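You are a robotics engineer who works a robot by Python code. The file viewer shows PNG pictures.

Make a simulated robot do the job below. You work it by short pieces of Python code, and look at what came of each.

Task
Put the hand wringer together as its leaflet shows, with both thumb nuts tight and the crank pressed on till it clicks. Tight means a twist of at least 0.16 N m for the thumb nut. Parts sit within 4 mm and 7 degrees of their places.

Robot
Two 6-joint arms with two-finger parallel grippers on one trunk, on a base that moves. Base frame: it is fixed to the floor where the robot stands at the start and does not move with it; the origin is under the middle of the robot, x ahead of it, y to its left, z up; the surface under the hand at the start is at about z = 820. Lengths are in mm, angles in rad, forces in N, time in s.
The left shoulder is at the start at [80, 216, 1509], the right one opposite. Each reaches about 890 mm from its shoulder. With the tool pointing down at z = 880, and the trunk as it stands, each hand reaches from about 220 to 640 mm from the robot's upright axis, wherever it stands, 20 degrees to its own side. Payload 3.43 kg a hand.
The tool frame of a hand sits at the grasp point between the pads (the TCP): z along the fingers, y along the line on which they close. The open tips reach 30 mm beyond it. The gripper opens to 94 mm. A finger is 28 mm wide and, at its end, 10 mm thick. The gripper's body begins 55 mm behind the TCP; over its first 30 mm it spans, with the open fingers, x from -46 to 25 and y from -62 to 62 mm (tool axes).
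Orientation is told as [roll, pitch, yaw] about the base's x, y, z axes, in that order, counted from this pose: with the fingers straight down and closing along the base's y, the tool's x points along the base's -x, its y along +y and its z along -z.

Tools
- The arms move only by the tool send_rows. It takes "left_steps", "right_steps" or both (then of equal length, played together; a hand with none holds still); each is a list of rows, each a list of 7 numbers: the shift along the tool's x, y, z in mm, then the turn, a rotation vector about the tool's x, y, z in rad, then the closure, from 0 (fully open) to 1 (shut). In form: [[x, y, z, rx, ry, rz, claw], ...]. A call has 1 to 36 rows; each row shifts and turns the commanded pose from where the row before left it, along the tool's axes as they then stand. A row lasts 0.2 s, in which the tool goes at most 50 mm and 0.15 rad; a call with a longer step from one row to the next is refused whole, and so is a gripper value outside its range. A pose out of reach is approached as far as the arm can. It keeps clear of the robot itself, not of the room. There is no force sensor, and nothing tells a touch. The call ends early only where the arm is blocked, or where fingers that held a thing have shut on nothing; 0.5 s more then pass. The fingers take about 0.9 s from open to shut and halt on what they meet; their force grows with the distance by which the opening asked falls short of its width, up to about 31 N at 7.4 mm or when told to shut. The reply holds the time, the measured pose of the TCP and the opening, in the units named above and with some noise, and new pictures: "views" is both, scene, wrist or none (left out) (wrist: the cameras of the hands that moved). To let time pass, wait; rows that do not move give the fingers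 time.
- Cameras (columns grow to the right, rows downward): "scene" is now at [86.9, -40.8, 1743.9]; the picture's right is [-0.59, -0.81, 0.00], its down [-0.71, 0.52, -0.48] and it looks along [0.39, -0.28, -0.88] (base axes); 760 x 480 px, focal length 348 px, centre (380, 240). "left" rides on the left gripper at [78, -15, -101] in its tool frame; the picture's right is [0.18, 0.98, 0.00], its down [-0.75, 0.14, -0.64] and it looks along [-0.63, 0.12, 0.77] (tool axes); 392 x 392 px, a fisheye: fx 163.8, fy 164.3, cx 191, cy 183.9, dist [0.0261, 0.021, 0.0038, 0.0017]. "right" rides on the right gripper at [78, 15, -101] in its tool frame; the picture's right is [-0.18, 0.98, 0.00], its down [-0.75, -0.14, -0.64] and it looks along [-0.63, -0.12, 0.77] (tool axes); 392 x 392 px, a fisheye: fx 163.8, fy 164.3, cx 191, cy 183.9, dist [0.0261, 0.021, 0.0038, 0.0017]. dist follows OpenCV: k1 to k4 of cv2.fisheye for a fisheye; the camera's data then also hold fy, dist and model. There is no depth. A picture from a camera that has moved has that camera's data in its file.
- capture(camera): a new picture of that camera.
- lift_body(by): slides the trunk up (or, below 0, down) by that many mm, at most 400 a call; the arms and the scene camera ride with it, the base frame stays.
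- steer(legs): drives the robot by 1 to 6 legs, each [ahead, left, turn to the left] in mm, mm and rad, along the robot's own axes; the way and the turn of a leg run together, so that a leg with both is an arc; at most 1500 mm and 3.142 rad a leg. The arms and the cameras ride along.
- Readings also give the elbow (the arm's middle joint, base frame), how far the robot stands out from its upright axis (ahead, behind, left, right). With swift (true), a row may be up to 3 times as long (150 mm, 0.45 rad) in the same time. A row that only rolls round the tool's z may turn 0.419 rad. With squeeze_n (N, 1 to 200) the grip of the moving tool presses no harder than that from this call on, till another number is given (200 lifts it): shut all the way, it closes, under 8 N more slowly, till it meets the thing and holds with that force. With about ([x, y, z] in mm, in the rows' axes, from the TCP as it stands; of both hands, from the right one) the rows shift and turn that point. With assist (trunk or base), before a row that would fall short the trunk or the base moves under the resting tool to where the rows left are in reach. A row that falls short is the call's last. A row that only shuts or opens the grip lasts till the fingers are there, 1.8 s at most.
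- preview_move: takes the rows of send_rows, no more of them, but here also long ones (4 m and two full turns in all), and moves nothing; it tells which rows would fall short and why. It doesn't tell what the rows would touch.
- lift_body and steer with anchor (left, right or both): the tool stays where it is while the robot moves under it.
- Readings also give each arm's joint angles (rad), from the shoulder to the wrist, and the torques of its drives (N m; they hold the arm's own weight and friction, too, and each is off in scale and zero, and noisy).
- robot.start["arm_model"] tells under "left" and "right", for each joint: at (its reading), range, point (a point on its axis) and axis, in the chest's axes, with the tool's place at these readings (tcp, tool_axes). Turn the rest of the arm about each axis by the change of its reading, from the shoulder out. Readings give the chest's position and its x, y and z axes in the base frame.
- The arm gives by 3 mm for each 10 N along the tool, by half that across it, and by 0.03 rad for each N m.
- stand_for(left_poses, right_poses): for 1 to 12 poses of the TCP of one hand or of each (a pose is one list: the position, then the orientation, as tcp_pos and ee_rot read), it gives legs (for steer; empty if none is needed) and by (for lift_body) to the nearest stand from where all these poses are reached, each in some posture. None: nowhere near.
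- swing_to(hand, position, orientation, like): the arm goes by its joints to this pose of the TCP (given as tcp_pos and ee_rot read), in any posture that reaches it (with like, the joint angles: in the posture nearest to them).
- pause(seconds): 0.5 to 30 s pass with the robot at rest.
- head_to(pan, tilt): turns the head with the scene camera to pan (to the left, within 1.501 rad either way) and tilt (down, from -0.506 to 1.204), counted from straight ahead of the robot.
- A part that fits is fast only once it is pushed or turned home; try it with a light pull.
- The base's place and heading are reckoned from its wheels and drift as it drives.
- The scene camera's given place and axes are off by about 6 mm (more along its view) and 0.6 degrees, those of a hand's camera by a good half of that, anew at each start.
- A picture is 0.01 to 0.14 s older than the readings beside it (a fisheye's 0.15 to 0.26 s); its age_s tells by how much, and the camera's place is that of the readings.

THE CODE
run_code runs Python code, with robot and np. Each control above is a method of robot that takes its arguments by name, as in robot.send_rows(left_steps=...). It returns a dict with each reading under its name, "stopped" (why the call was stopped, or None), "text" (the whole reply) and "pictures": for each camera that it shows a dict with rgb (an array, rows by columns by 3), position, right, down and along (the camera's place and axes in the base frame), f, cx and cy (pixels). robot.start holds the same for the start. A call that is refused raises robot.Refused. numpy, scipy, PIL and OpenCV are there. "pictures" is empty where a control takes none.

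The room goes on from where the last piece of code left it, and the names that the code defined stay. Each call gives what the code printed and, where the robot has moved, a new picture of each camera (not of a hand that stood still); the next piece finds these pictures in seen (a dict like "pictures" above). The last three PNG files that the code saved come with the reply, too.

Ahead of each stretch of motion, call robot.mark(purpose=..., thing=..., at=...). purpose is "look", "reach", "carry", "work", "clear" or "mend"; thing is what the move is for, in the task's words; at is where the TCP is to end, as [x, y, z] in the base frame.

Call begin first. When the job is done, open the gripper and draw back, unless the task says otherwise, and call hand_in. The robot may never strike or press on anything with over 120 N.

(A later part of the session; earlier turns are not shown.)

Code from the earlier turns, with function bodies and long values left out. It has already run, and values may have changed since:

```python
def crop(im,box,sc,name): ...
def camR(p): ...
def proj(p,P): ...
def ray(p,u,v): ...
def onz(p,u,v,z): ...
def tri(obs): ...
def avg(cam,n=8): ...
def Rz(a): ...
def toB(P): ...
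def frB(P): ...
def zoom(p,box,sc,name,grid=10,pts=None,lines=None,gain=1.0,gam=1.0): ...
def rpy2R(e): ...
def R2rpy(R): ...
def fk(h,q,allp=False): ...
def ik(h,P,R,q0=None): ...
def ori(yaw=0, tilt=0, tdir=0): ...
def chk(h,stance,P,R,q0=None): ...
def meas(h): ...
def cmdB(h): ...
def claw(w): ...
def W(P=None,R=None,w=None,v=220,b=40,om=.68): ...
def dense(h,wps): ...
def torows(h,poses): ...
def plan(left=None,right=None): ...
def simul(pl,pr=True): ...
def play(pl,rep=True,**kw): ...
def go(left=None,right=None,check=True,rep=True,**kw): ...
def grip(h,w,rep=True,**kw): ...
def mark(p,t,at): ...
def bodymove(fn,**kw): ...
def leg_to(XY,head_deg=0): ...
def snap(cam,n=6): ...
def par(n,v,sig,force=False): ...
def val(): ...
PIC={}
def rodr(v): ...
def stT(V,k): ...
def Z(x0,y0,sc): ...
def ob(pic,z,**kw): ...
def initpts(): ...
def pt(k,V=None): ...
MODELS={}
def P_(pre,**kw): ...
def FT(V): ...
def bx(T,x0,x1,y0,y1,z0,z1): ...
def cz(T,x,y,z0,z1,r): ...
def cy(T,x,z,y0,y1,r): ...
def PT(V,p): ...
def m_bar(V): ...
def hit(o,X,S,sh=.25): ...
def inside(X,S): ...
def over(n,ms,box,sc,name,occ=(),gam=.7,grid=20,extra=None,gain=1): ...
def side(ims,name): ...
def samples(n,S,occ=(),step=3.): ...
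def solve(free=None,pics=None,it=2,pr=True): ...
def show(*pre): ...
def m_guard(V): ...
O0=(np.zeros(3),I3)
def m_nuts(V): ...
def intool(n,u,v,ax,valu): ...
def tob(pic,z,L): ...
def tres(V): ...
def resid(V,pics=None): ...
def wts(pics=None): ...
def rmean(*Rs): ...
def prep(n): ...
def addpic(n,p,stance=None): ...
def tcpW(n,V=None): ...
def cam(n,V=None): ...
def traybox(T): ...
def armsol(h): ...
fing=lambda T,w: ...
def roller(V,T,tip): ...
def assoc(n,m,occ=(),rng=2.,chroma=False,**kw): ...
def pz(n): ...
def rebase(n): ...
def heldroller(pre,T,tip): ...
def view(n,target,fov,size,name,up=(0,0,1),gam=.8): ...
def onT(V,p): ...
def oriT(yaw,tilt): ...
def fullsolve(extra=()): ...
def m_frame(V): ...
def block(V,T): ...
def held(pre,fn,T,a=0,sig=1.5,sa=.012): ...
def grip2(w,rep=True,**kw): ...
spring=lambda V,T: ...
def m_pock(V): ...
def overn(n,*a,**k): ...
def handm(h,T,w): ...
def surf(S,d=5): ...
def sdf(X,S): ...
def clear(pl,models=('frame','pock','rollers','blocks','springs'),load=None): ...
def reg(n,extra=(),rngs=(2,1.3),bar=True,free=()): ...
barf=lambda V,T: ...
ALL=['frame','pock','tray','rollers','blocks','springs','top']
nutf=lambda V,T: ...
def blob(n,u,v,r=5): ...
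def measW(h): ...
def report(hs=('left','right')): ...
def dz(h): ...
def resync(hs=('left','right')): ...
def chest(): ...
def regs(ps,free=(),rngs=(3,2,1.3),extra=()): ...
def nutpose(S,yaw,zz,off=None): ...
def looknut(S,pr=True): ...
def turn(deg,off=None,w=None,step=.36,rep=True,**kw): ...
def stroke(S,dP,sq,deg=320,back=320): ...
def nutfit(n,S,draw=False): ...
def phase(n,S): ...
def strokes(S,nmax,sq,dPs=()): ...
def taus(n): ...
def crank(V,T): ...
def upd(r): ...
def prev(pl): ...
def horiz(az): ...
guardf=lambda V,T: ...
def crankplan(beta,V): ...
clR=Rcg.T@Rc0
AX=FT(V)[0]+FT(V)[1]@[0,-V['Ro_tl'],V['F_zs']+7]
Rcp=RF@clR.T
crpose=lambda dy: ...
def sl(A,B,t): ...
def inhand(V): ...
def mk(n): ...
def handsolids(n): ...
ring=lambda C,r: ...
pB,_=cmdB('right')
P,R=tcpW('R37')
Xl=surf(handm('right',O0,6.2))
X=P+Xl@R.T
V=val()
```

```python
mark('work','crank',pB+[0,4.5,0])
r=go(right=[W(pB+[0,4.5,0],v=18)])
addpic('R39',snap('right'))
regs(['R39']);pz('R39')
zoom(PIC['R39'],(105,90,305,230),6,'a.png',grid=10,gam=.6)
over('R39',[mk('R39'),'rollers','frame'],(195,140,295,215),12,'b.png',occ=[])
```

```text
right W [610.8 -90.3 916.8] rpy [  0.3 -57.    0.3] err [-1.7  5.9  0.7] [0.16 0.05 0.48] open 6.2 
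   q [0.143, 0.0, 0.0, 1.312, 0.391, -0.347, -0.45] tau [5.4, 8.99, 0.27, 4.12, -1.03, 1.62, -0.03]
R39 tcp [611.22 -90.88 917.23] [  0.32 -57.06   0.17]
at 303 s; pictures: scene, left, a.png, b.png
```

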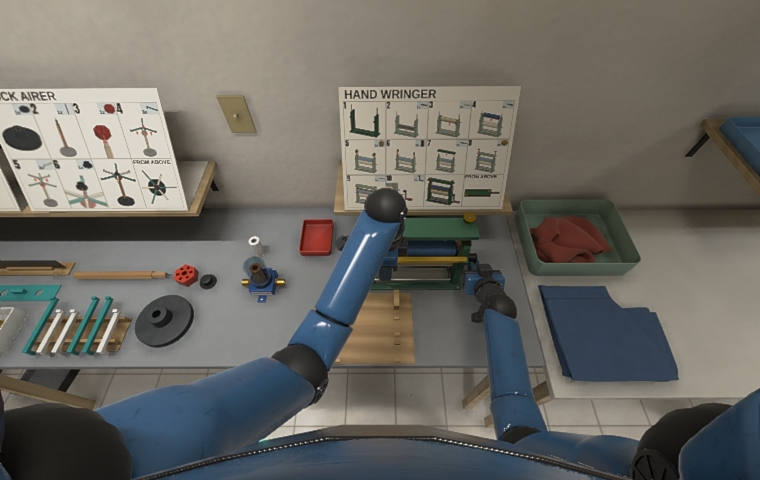

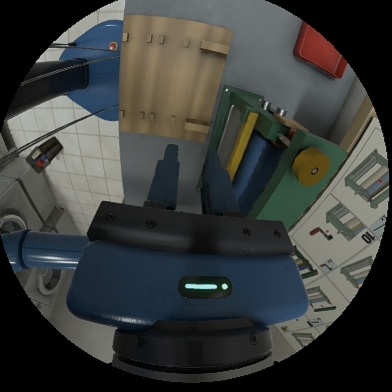

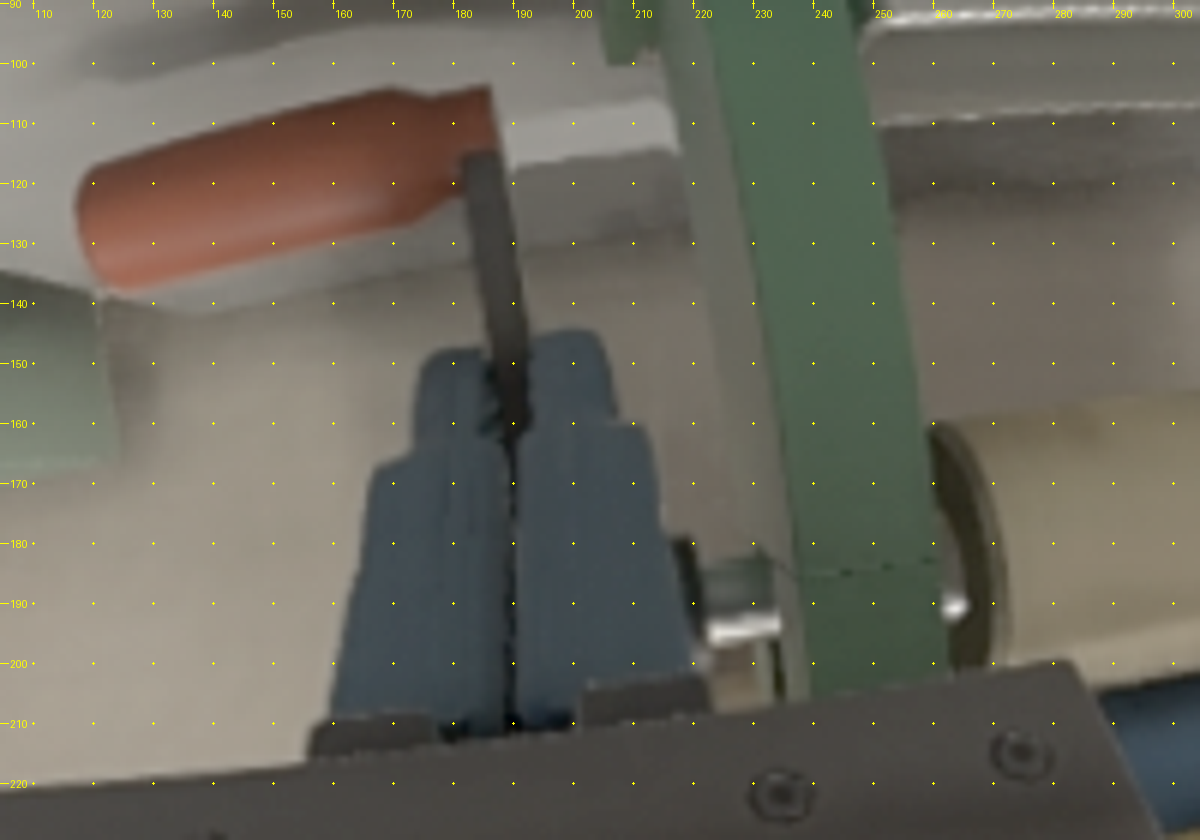

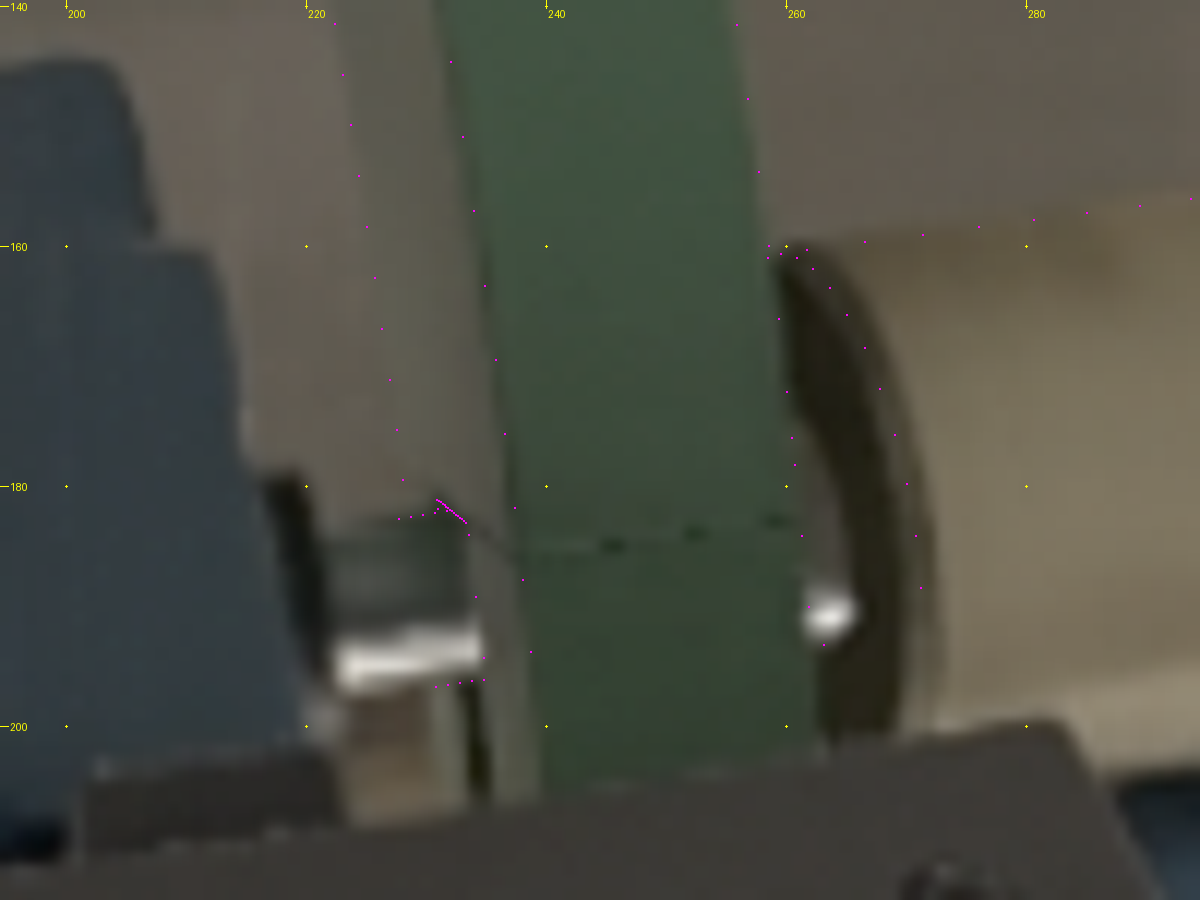

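```python
pN=pB+[0,11,0]
wr=[W(pN,v=25),W(pN+[-55,0,20],w=22,v=110,b=20),W([480,-150,990],w=40)]
wl=[W([450,220,1080],w=40,v=100)]
pl=plan(wl,wr);simul(pl);clear(pl,ALL);prev(pl)
for h in pl:
  for P,R,c in pl[h]: print(h,np.round(P),np.round(np.degrees(R2rpy(R))),round(c,2))
```

```text
left 7 rows maxerr 22.8 at 6 qend [-0.46  0.11  0.    1.95 -0.   -2.01 -1.12] qmin [-0.49  0.11  0.    1.62 -0.   -2.01 -1.12] qmax [-0.46  0.37  0.    1.95 -0.   -1.98 -1.08] elbow low [ 176.  355. 1152.]
right 7 rows maxerr 0.0 at 6 qend [ 0.49 -0.35  0.    1.86  0.67 -0.7  -0.83] qmin [ 0.14 -0.35  0.    1.3   0.36 -0.7  -0.83] qmax [ 0.49  0.01  0.    1.86  0.67 -0.34 -0.42] elbow low [ 111.  -43. 1144.]
left 7 {}
right 7 {'frame': (14.0, 3), 'pock': (9.7, 1), 'rollers': (10.7, 1), 'blocks': (32.6, 1), 'guardP': (15.7, 1)}
left hand would fall short: row 3, 4, 5, 6 (row 3: joint 5 at its end (1 is at the shoulder); short by 15.0 mm and 0.0 rad; no clear posture reaches the last pose from here; it does with the base -71.0 mm ahead and 71.0 to the left; it does with the tool turned by [-0.192, -0.175, 0.0] rad about the base axes; with assist the robot looks for a place from which the rows are in reach)
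right hand would fall short: row 7 (row 7: the arm would meet the robot's body; short by 4.0 mm and 0.0 rad; the last pose is in reach with the trunk moved by -150.0 mm; with assist the robot looks for a place from which the rows are in reach)
left [ 523.  166. 1072.] [  0.  -0. -90.] 0.71
left [ 510.  176. 1073.] [  0.  -0. -90.] 0.69
left [ 496.  186. 1075.] [  0.  -0. -90.] 0.66
left [ 483.  195. 1076.] [  0.  -0. -90.] 0.64
left [ 470.  205. 1078.] [  0.  -0. -90.] 0.61
left [ 457.  215. 1079.] [  0.  -0. -90.] 0.59
left [ 450.  220. 1080.] [  0.  -0. -90.] 0.57
right [613. -94. 916.] [  0. -57.   0.] 1.0
right [602. -90. 920.] [  0. -57.   0.] 0.95
right [581. -90. 928.] [  0. -57.   0.] 0.87
right [556. -93. 938.] [  0. -57.   0.] 0.77
right [ 526. -115.  958.] [  0. -57.   0.] 0.69
right [ 495. -138.  979.] [  0. -57.   0.] 0.61
right [ 480. -150.  990.] [  0. -57.   0.] 0.57
at 303 s; pictures: scene
```

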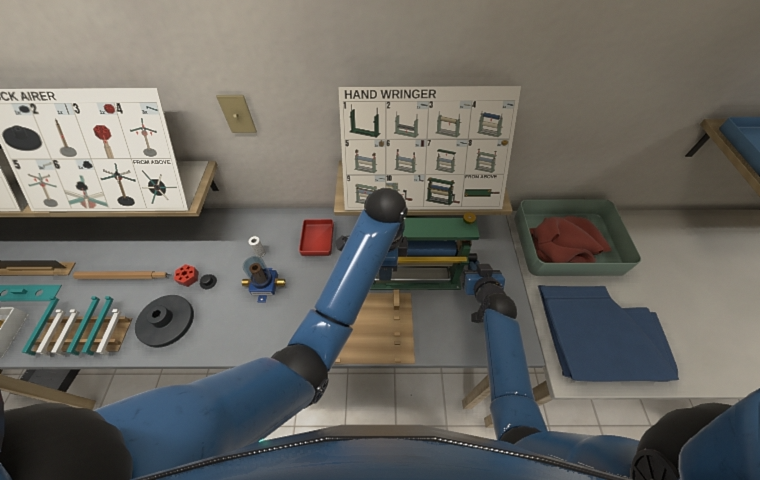

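```python
mark('clear','crank',[495,-160,955])
go(right=[W(pN,v=25)],rep=False)
grip('right',22)
wr=[W(pN+[-55,0,18],v=110,b=20),W([495,-160,955],w=40,v=160)]
wl=[W([470,300,1010],w=40,v=140)]
pl=plan(wl,wr);ok=simul(pl);clear(pl,ALL)
a={h+'_steps':torows(h,ps) for h,ps in pl.items()}
pv=robot.preview_move(**a);print(pv['text'][:400])
if ok and 'every row is in reach' in pv['text'] and 'fall short' not in pv['text']:
    play(pl)
    addpic('R40',snap('right'));addpic('L82',snap('left'));addpic('S25',snap('scene'))
    zoom(PIC['R40'],(0,0,392,392),3,'a.png',grid=20,gam=.7)
    zoom(PIC['S25'],(320,75,540,305),5,'b.png',grid=20,gam=.8)
    zoom(PIC['L82'],(0,0,392,392),3,'c.png',grid=20,gam=.7)
```

```text
right W [611.2 -90.4 916.6] rpy [  0.2 -57.    0.2] err [-1.3 -0.7  0.5] [ 0.09 -0.01  0.27] open 22.2 
   q [0.133, 0.0, 0.0, 1.312, 0.358, -0.342, -0.414] tau [1.23, 9.22, 0.27, 4.56, 0.13, 0.96, -0.01]
left 7 rows maxerr 0.0 at 2 qend [-0.23  0.06  0.    1.83  0.   -1.89 -1.34] qmin [-0.47  0.06  0.    1.62  0.   -1.97 -1.34] qmax [-0.23  0.35  0.    1.83  0.   -1.89 -1.1 ] elbow low [ 165.  372. 1149.]
right 7 rows maxerr 0.0 at 3 qend [ 0.48 -0.28  0.    1.7   0.74 -0.62 -0.92] qmin [ 0.13 -0.28  0.    1.34  0.33 -0.62 -0.92] qmax [ 0.48 -0.02  0.    1.7   0.74 -0.35 -0.39] elbow low [ 114.  -47. 1144.]
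left 7 {}
right 7 {'frame': (7.9, 1), 'pock': (14.0, 1), 'rollers': (9.6, 1), 'blocks': (34.8, 1), 'guardP': (19.3, 1)}
every row is in reach
left W [ 469.7  299.2 1011.6] rpy [  0.2  -0.3 -90.1] err [-0.3 -0.8  1.6] [-0.23 -0.09  0.02] open 39.7 
   q [-0.227, 0.058, 0.0, 1.843, 0.005, -1.899, -1.34] tau [-2.25, 11.99, 1.45, 7.89, 0.06, -0.33, 0.19]
right W [ 493.6 -159.4  956.7] rpy [  0.6 -57.   -0.5] err [-1.4  0.6  1.7] [ 0.34 -0.01  0.02] open 40.2 
   q [0.485, -0.288, 0.0, 1.717, 0.738, -0.628, -0.913] tau [0.88, 4.61, 0.28, 4.21, 0.48, 0.71, 0.04]
at 307 s; pictures: scene, right, left, a.png, b.png, c.png
```

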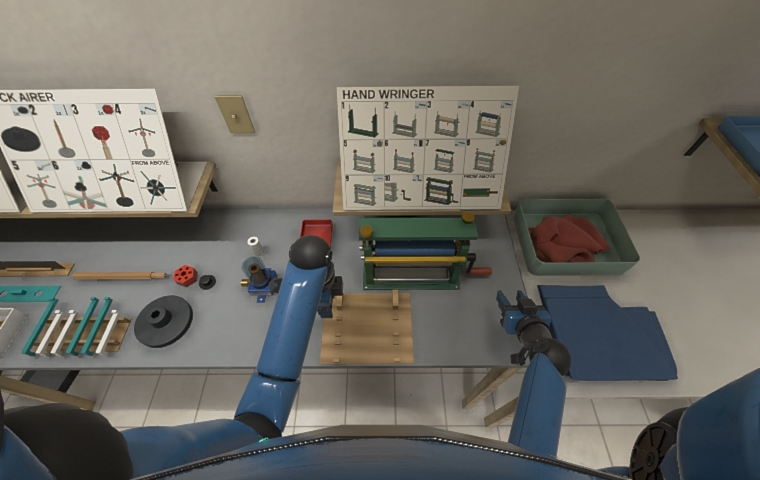

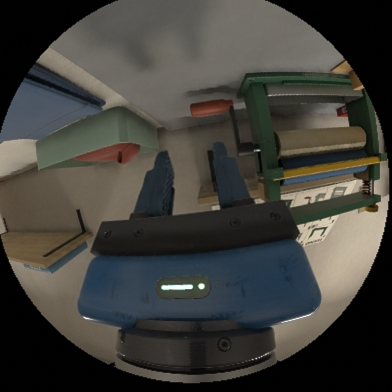

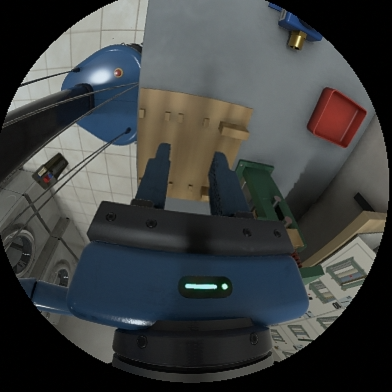

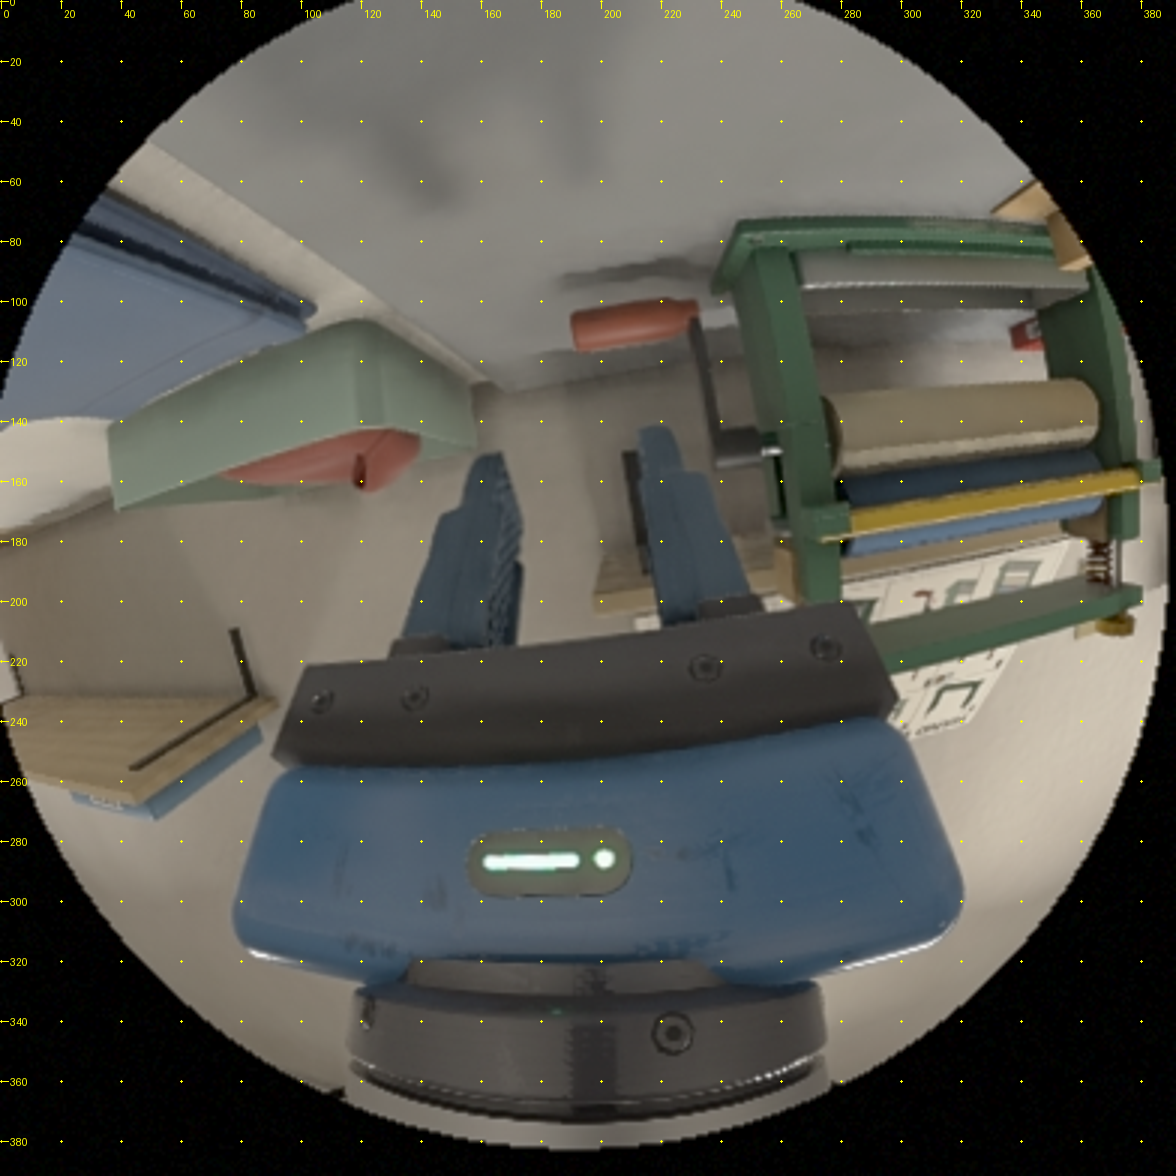

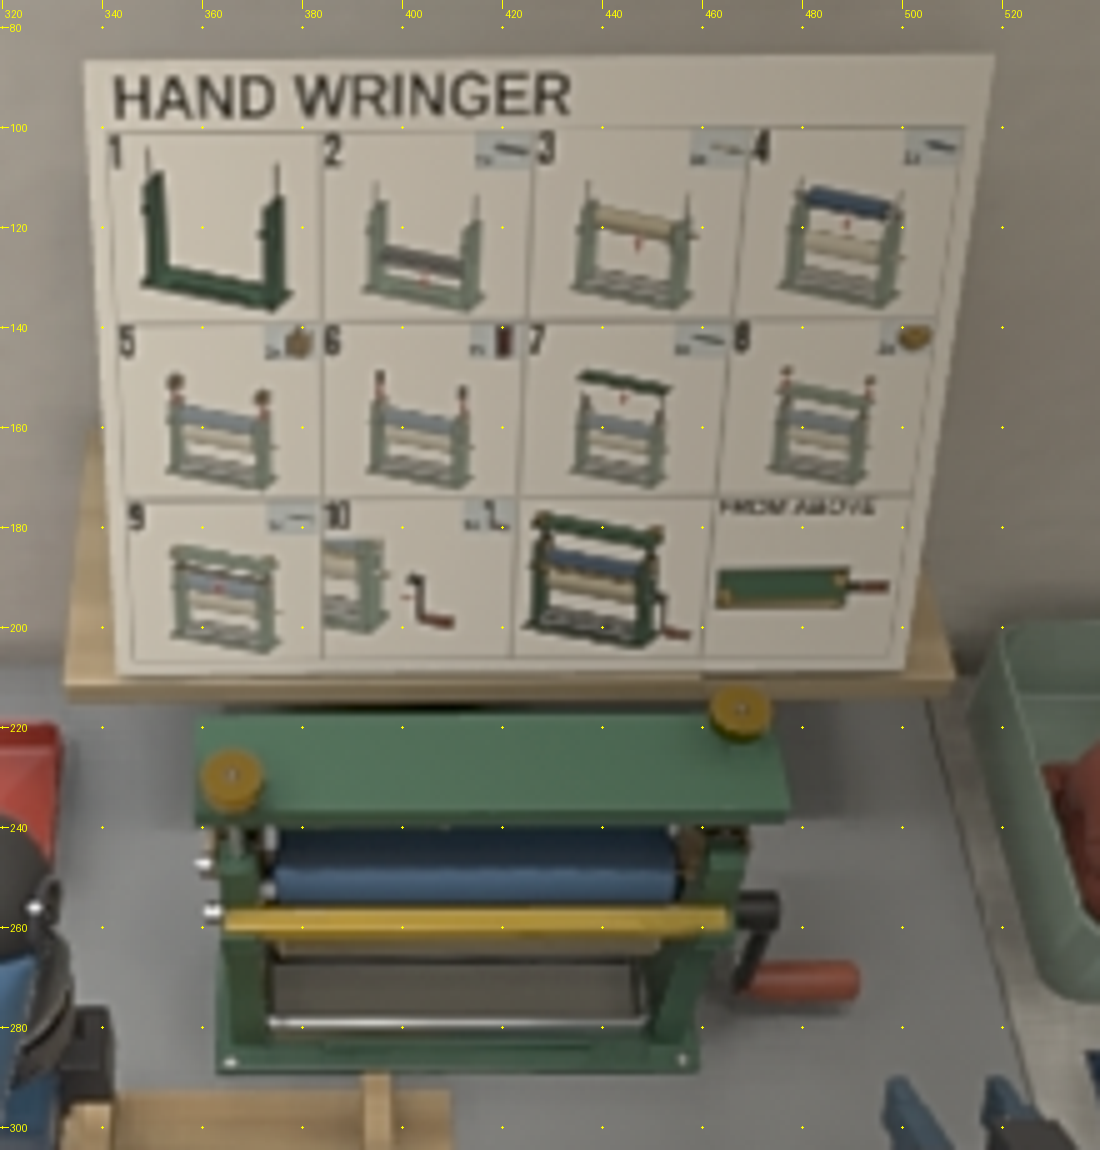

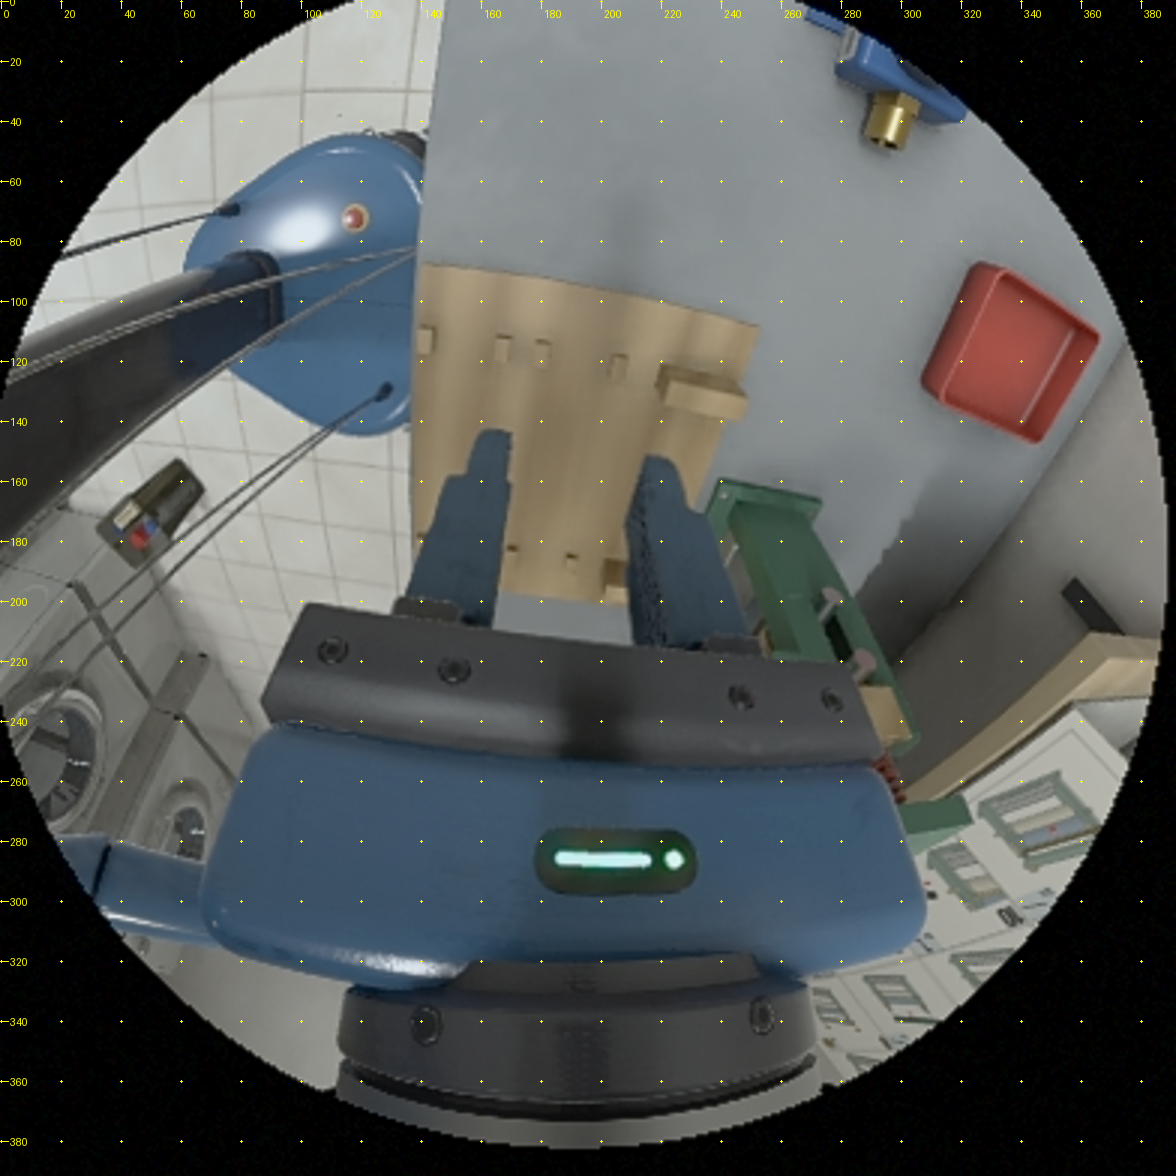

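```python
regs(['R40']);regs(['S25'])
V=val()
MODELS['crP']=lambda V:crank(V,(np.array([AX[0],-66.8,AX[2]-.5]),Rcp@clR))
over('R40',ALL+['crP'],(180,65,392,230),6,'a.png')
over('S25',ALL+['crP'],(350,205,500,300),9,'b.png')
zoom(PIC['R40'],(180,65,392,230),6,'c.png',grid=20,gam=.7)
```

```text
at 307 s; pictures: a.png, b.png, c.png
```

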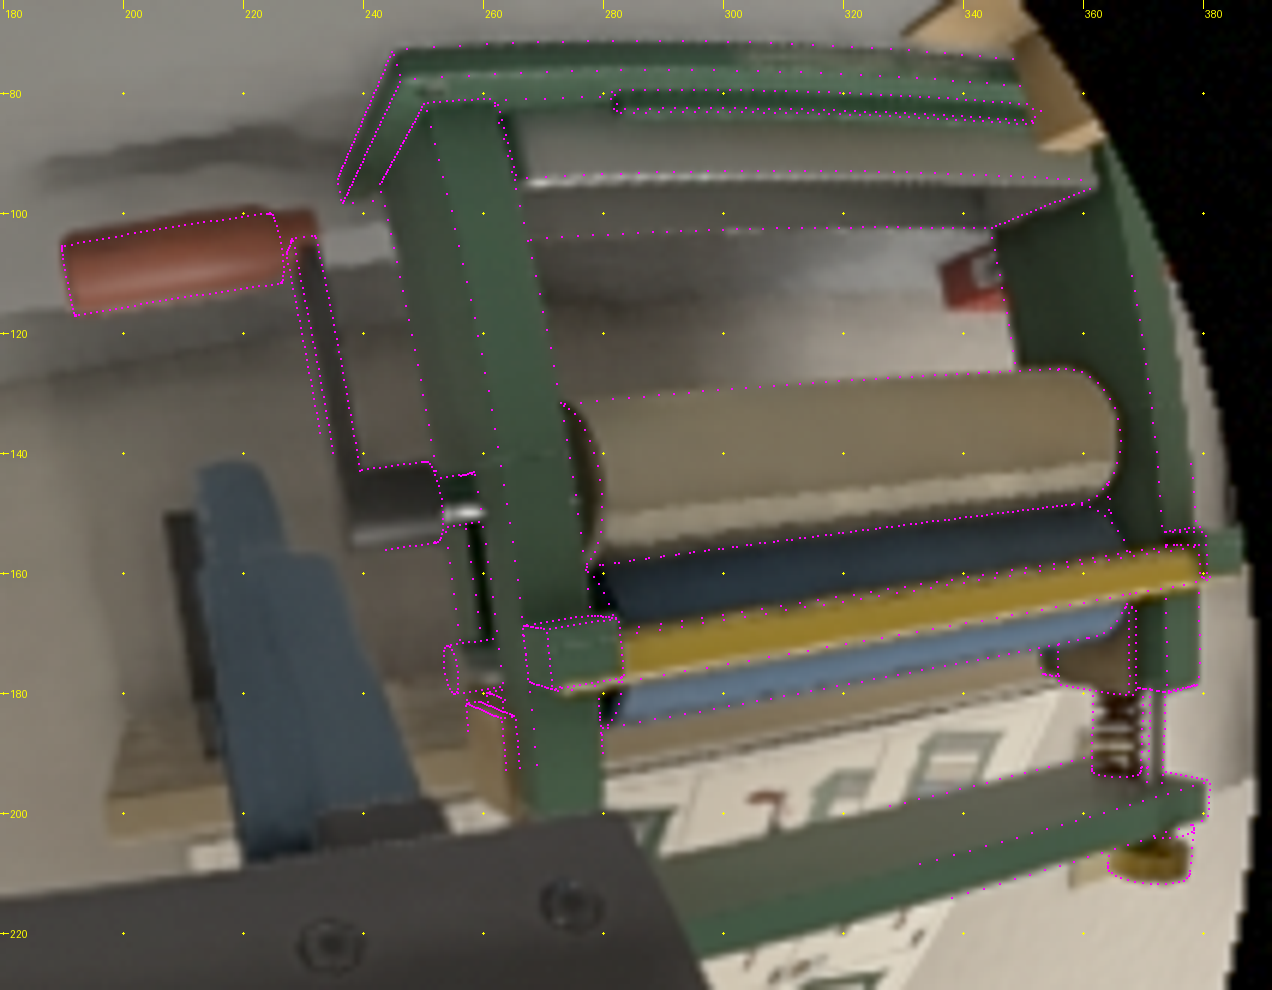

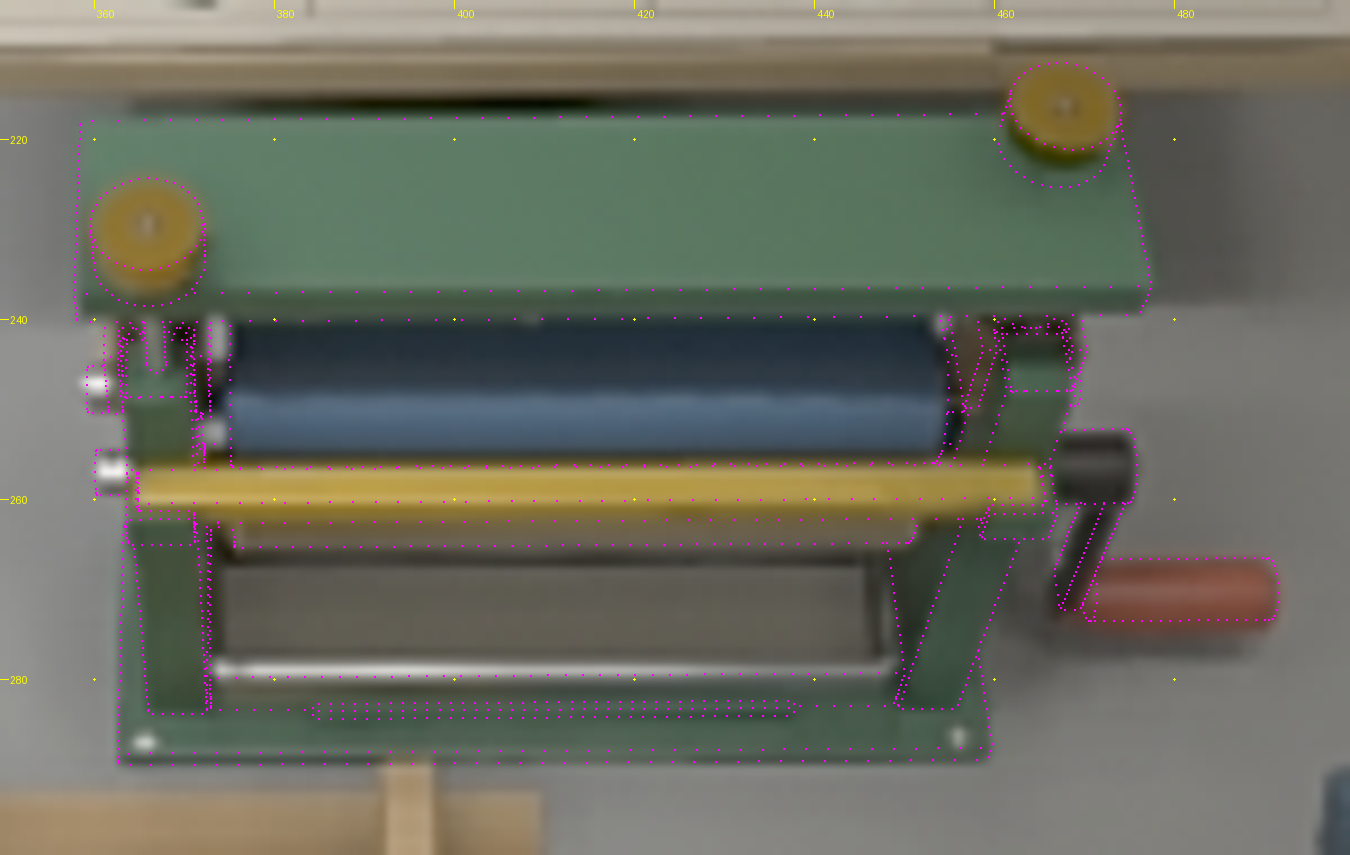

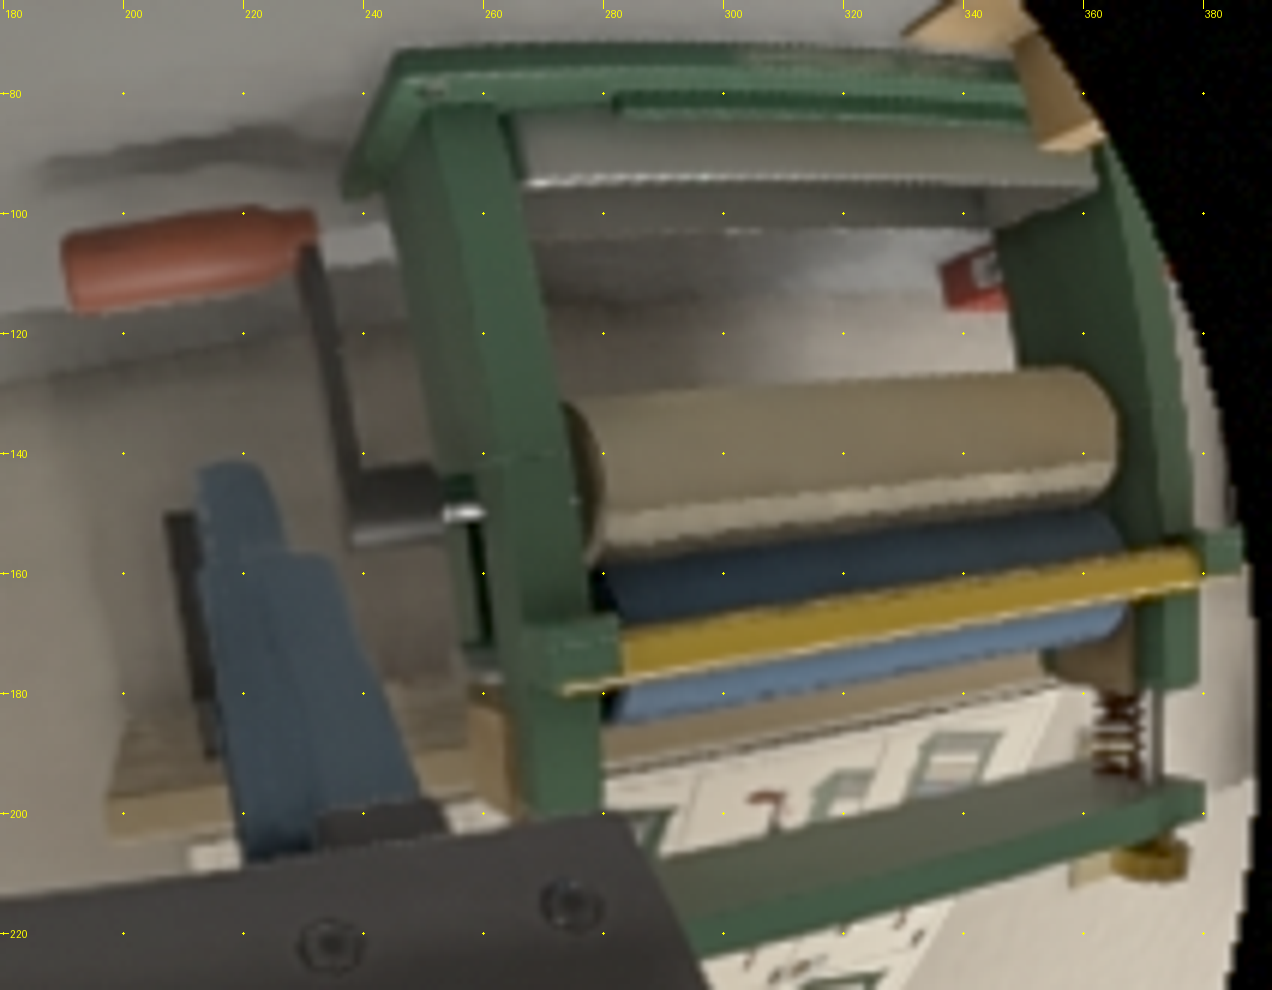

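Request:
hand_in()

```text
Handed in.
```

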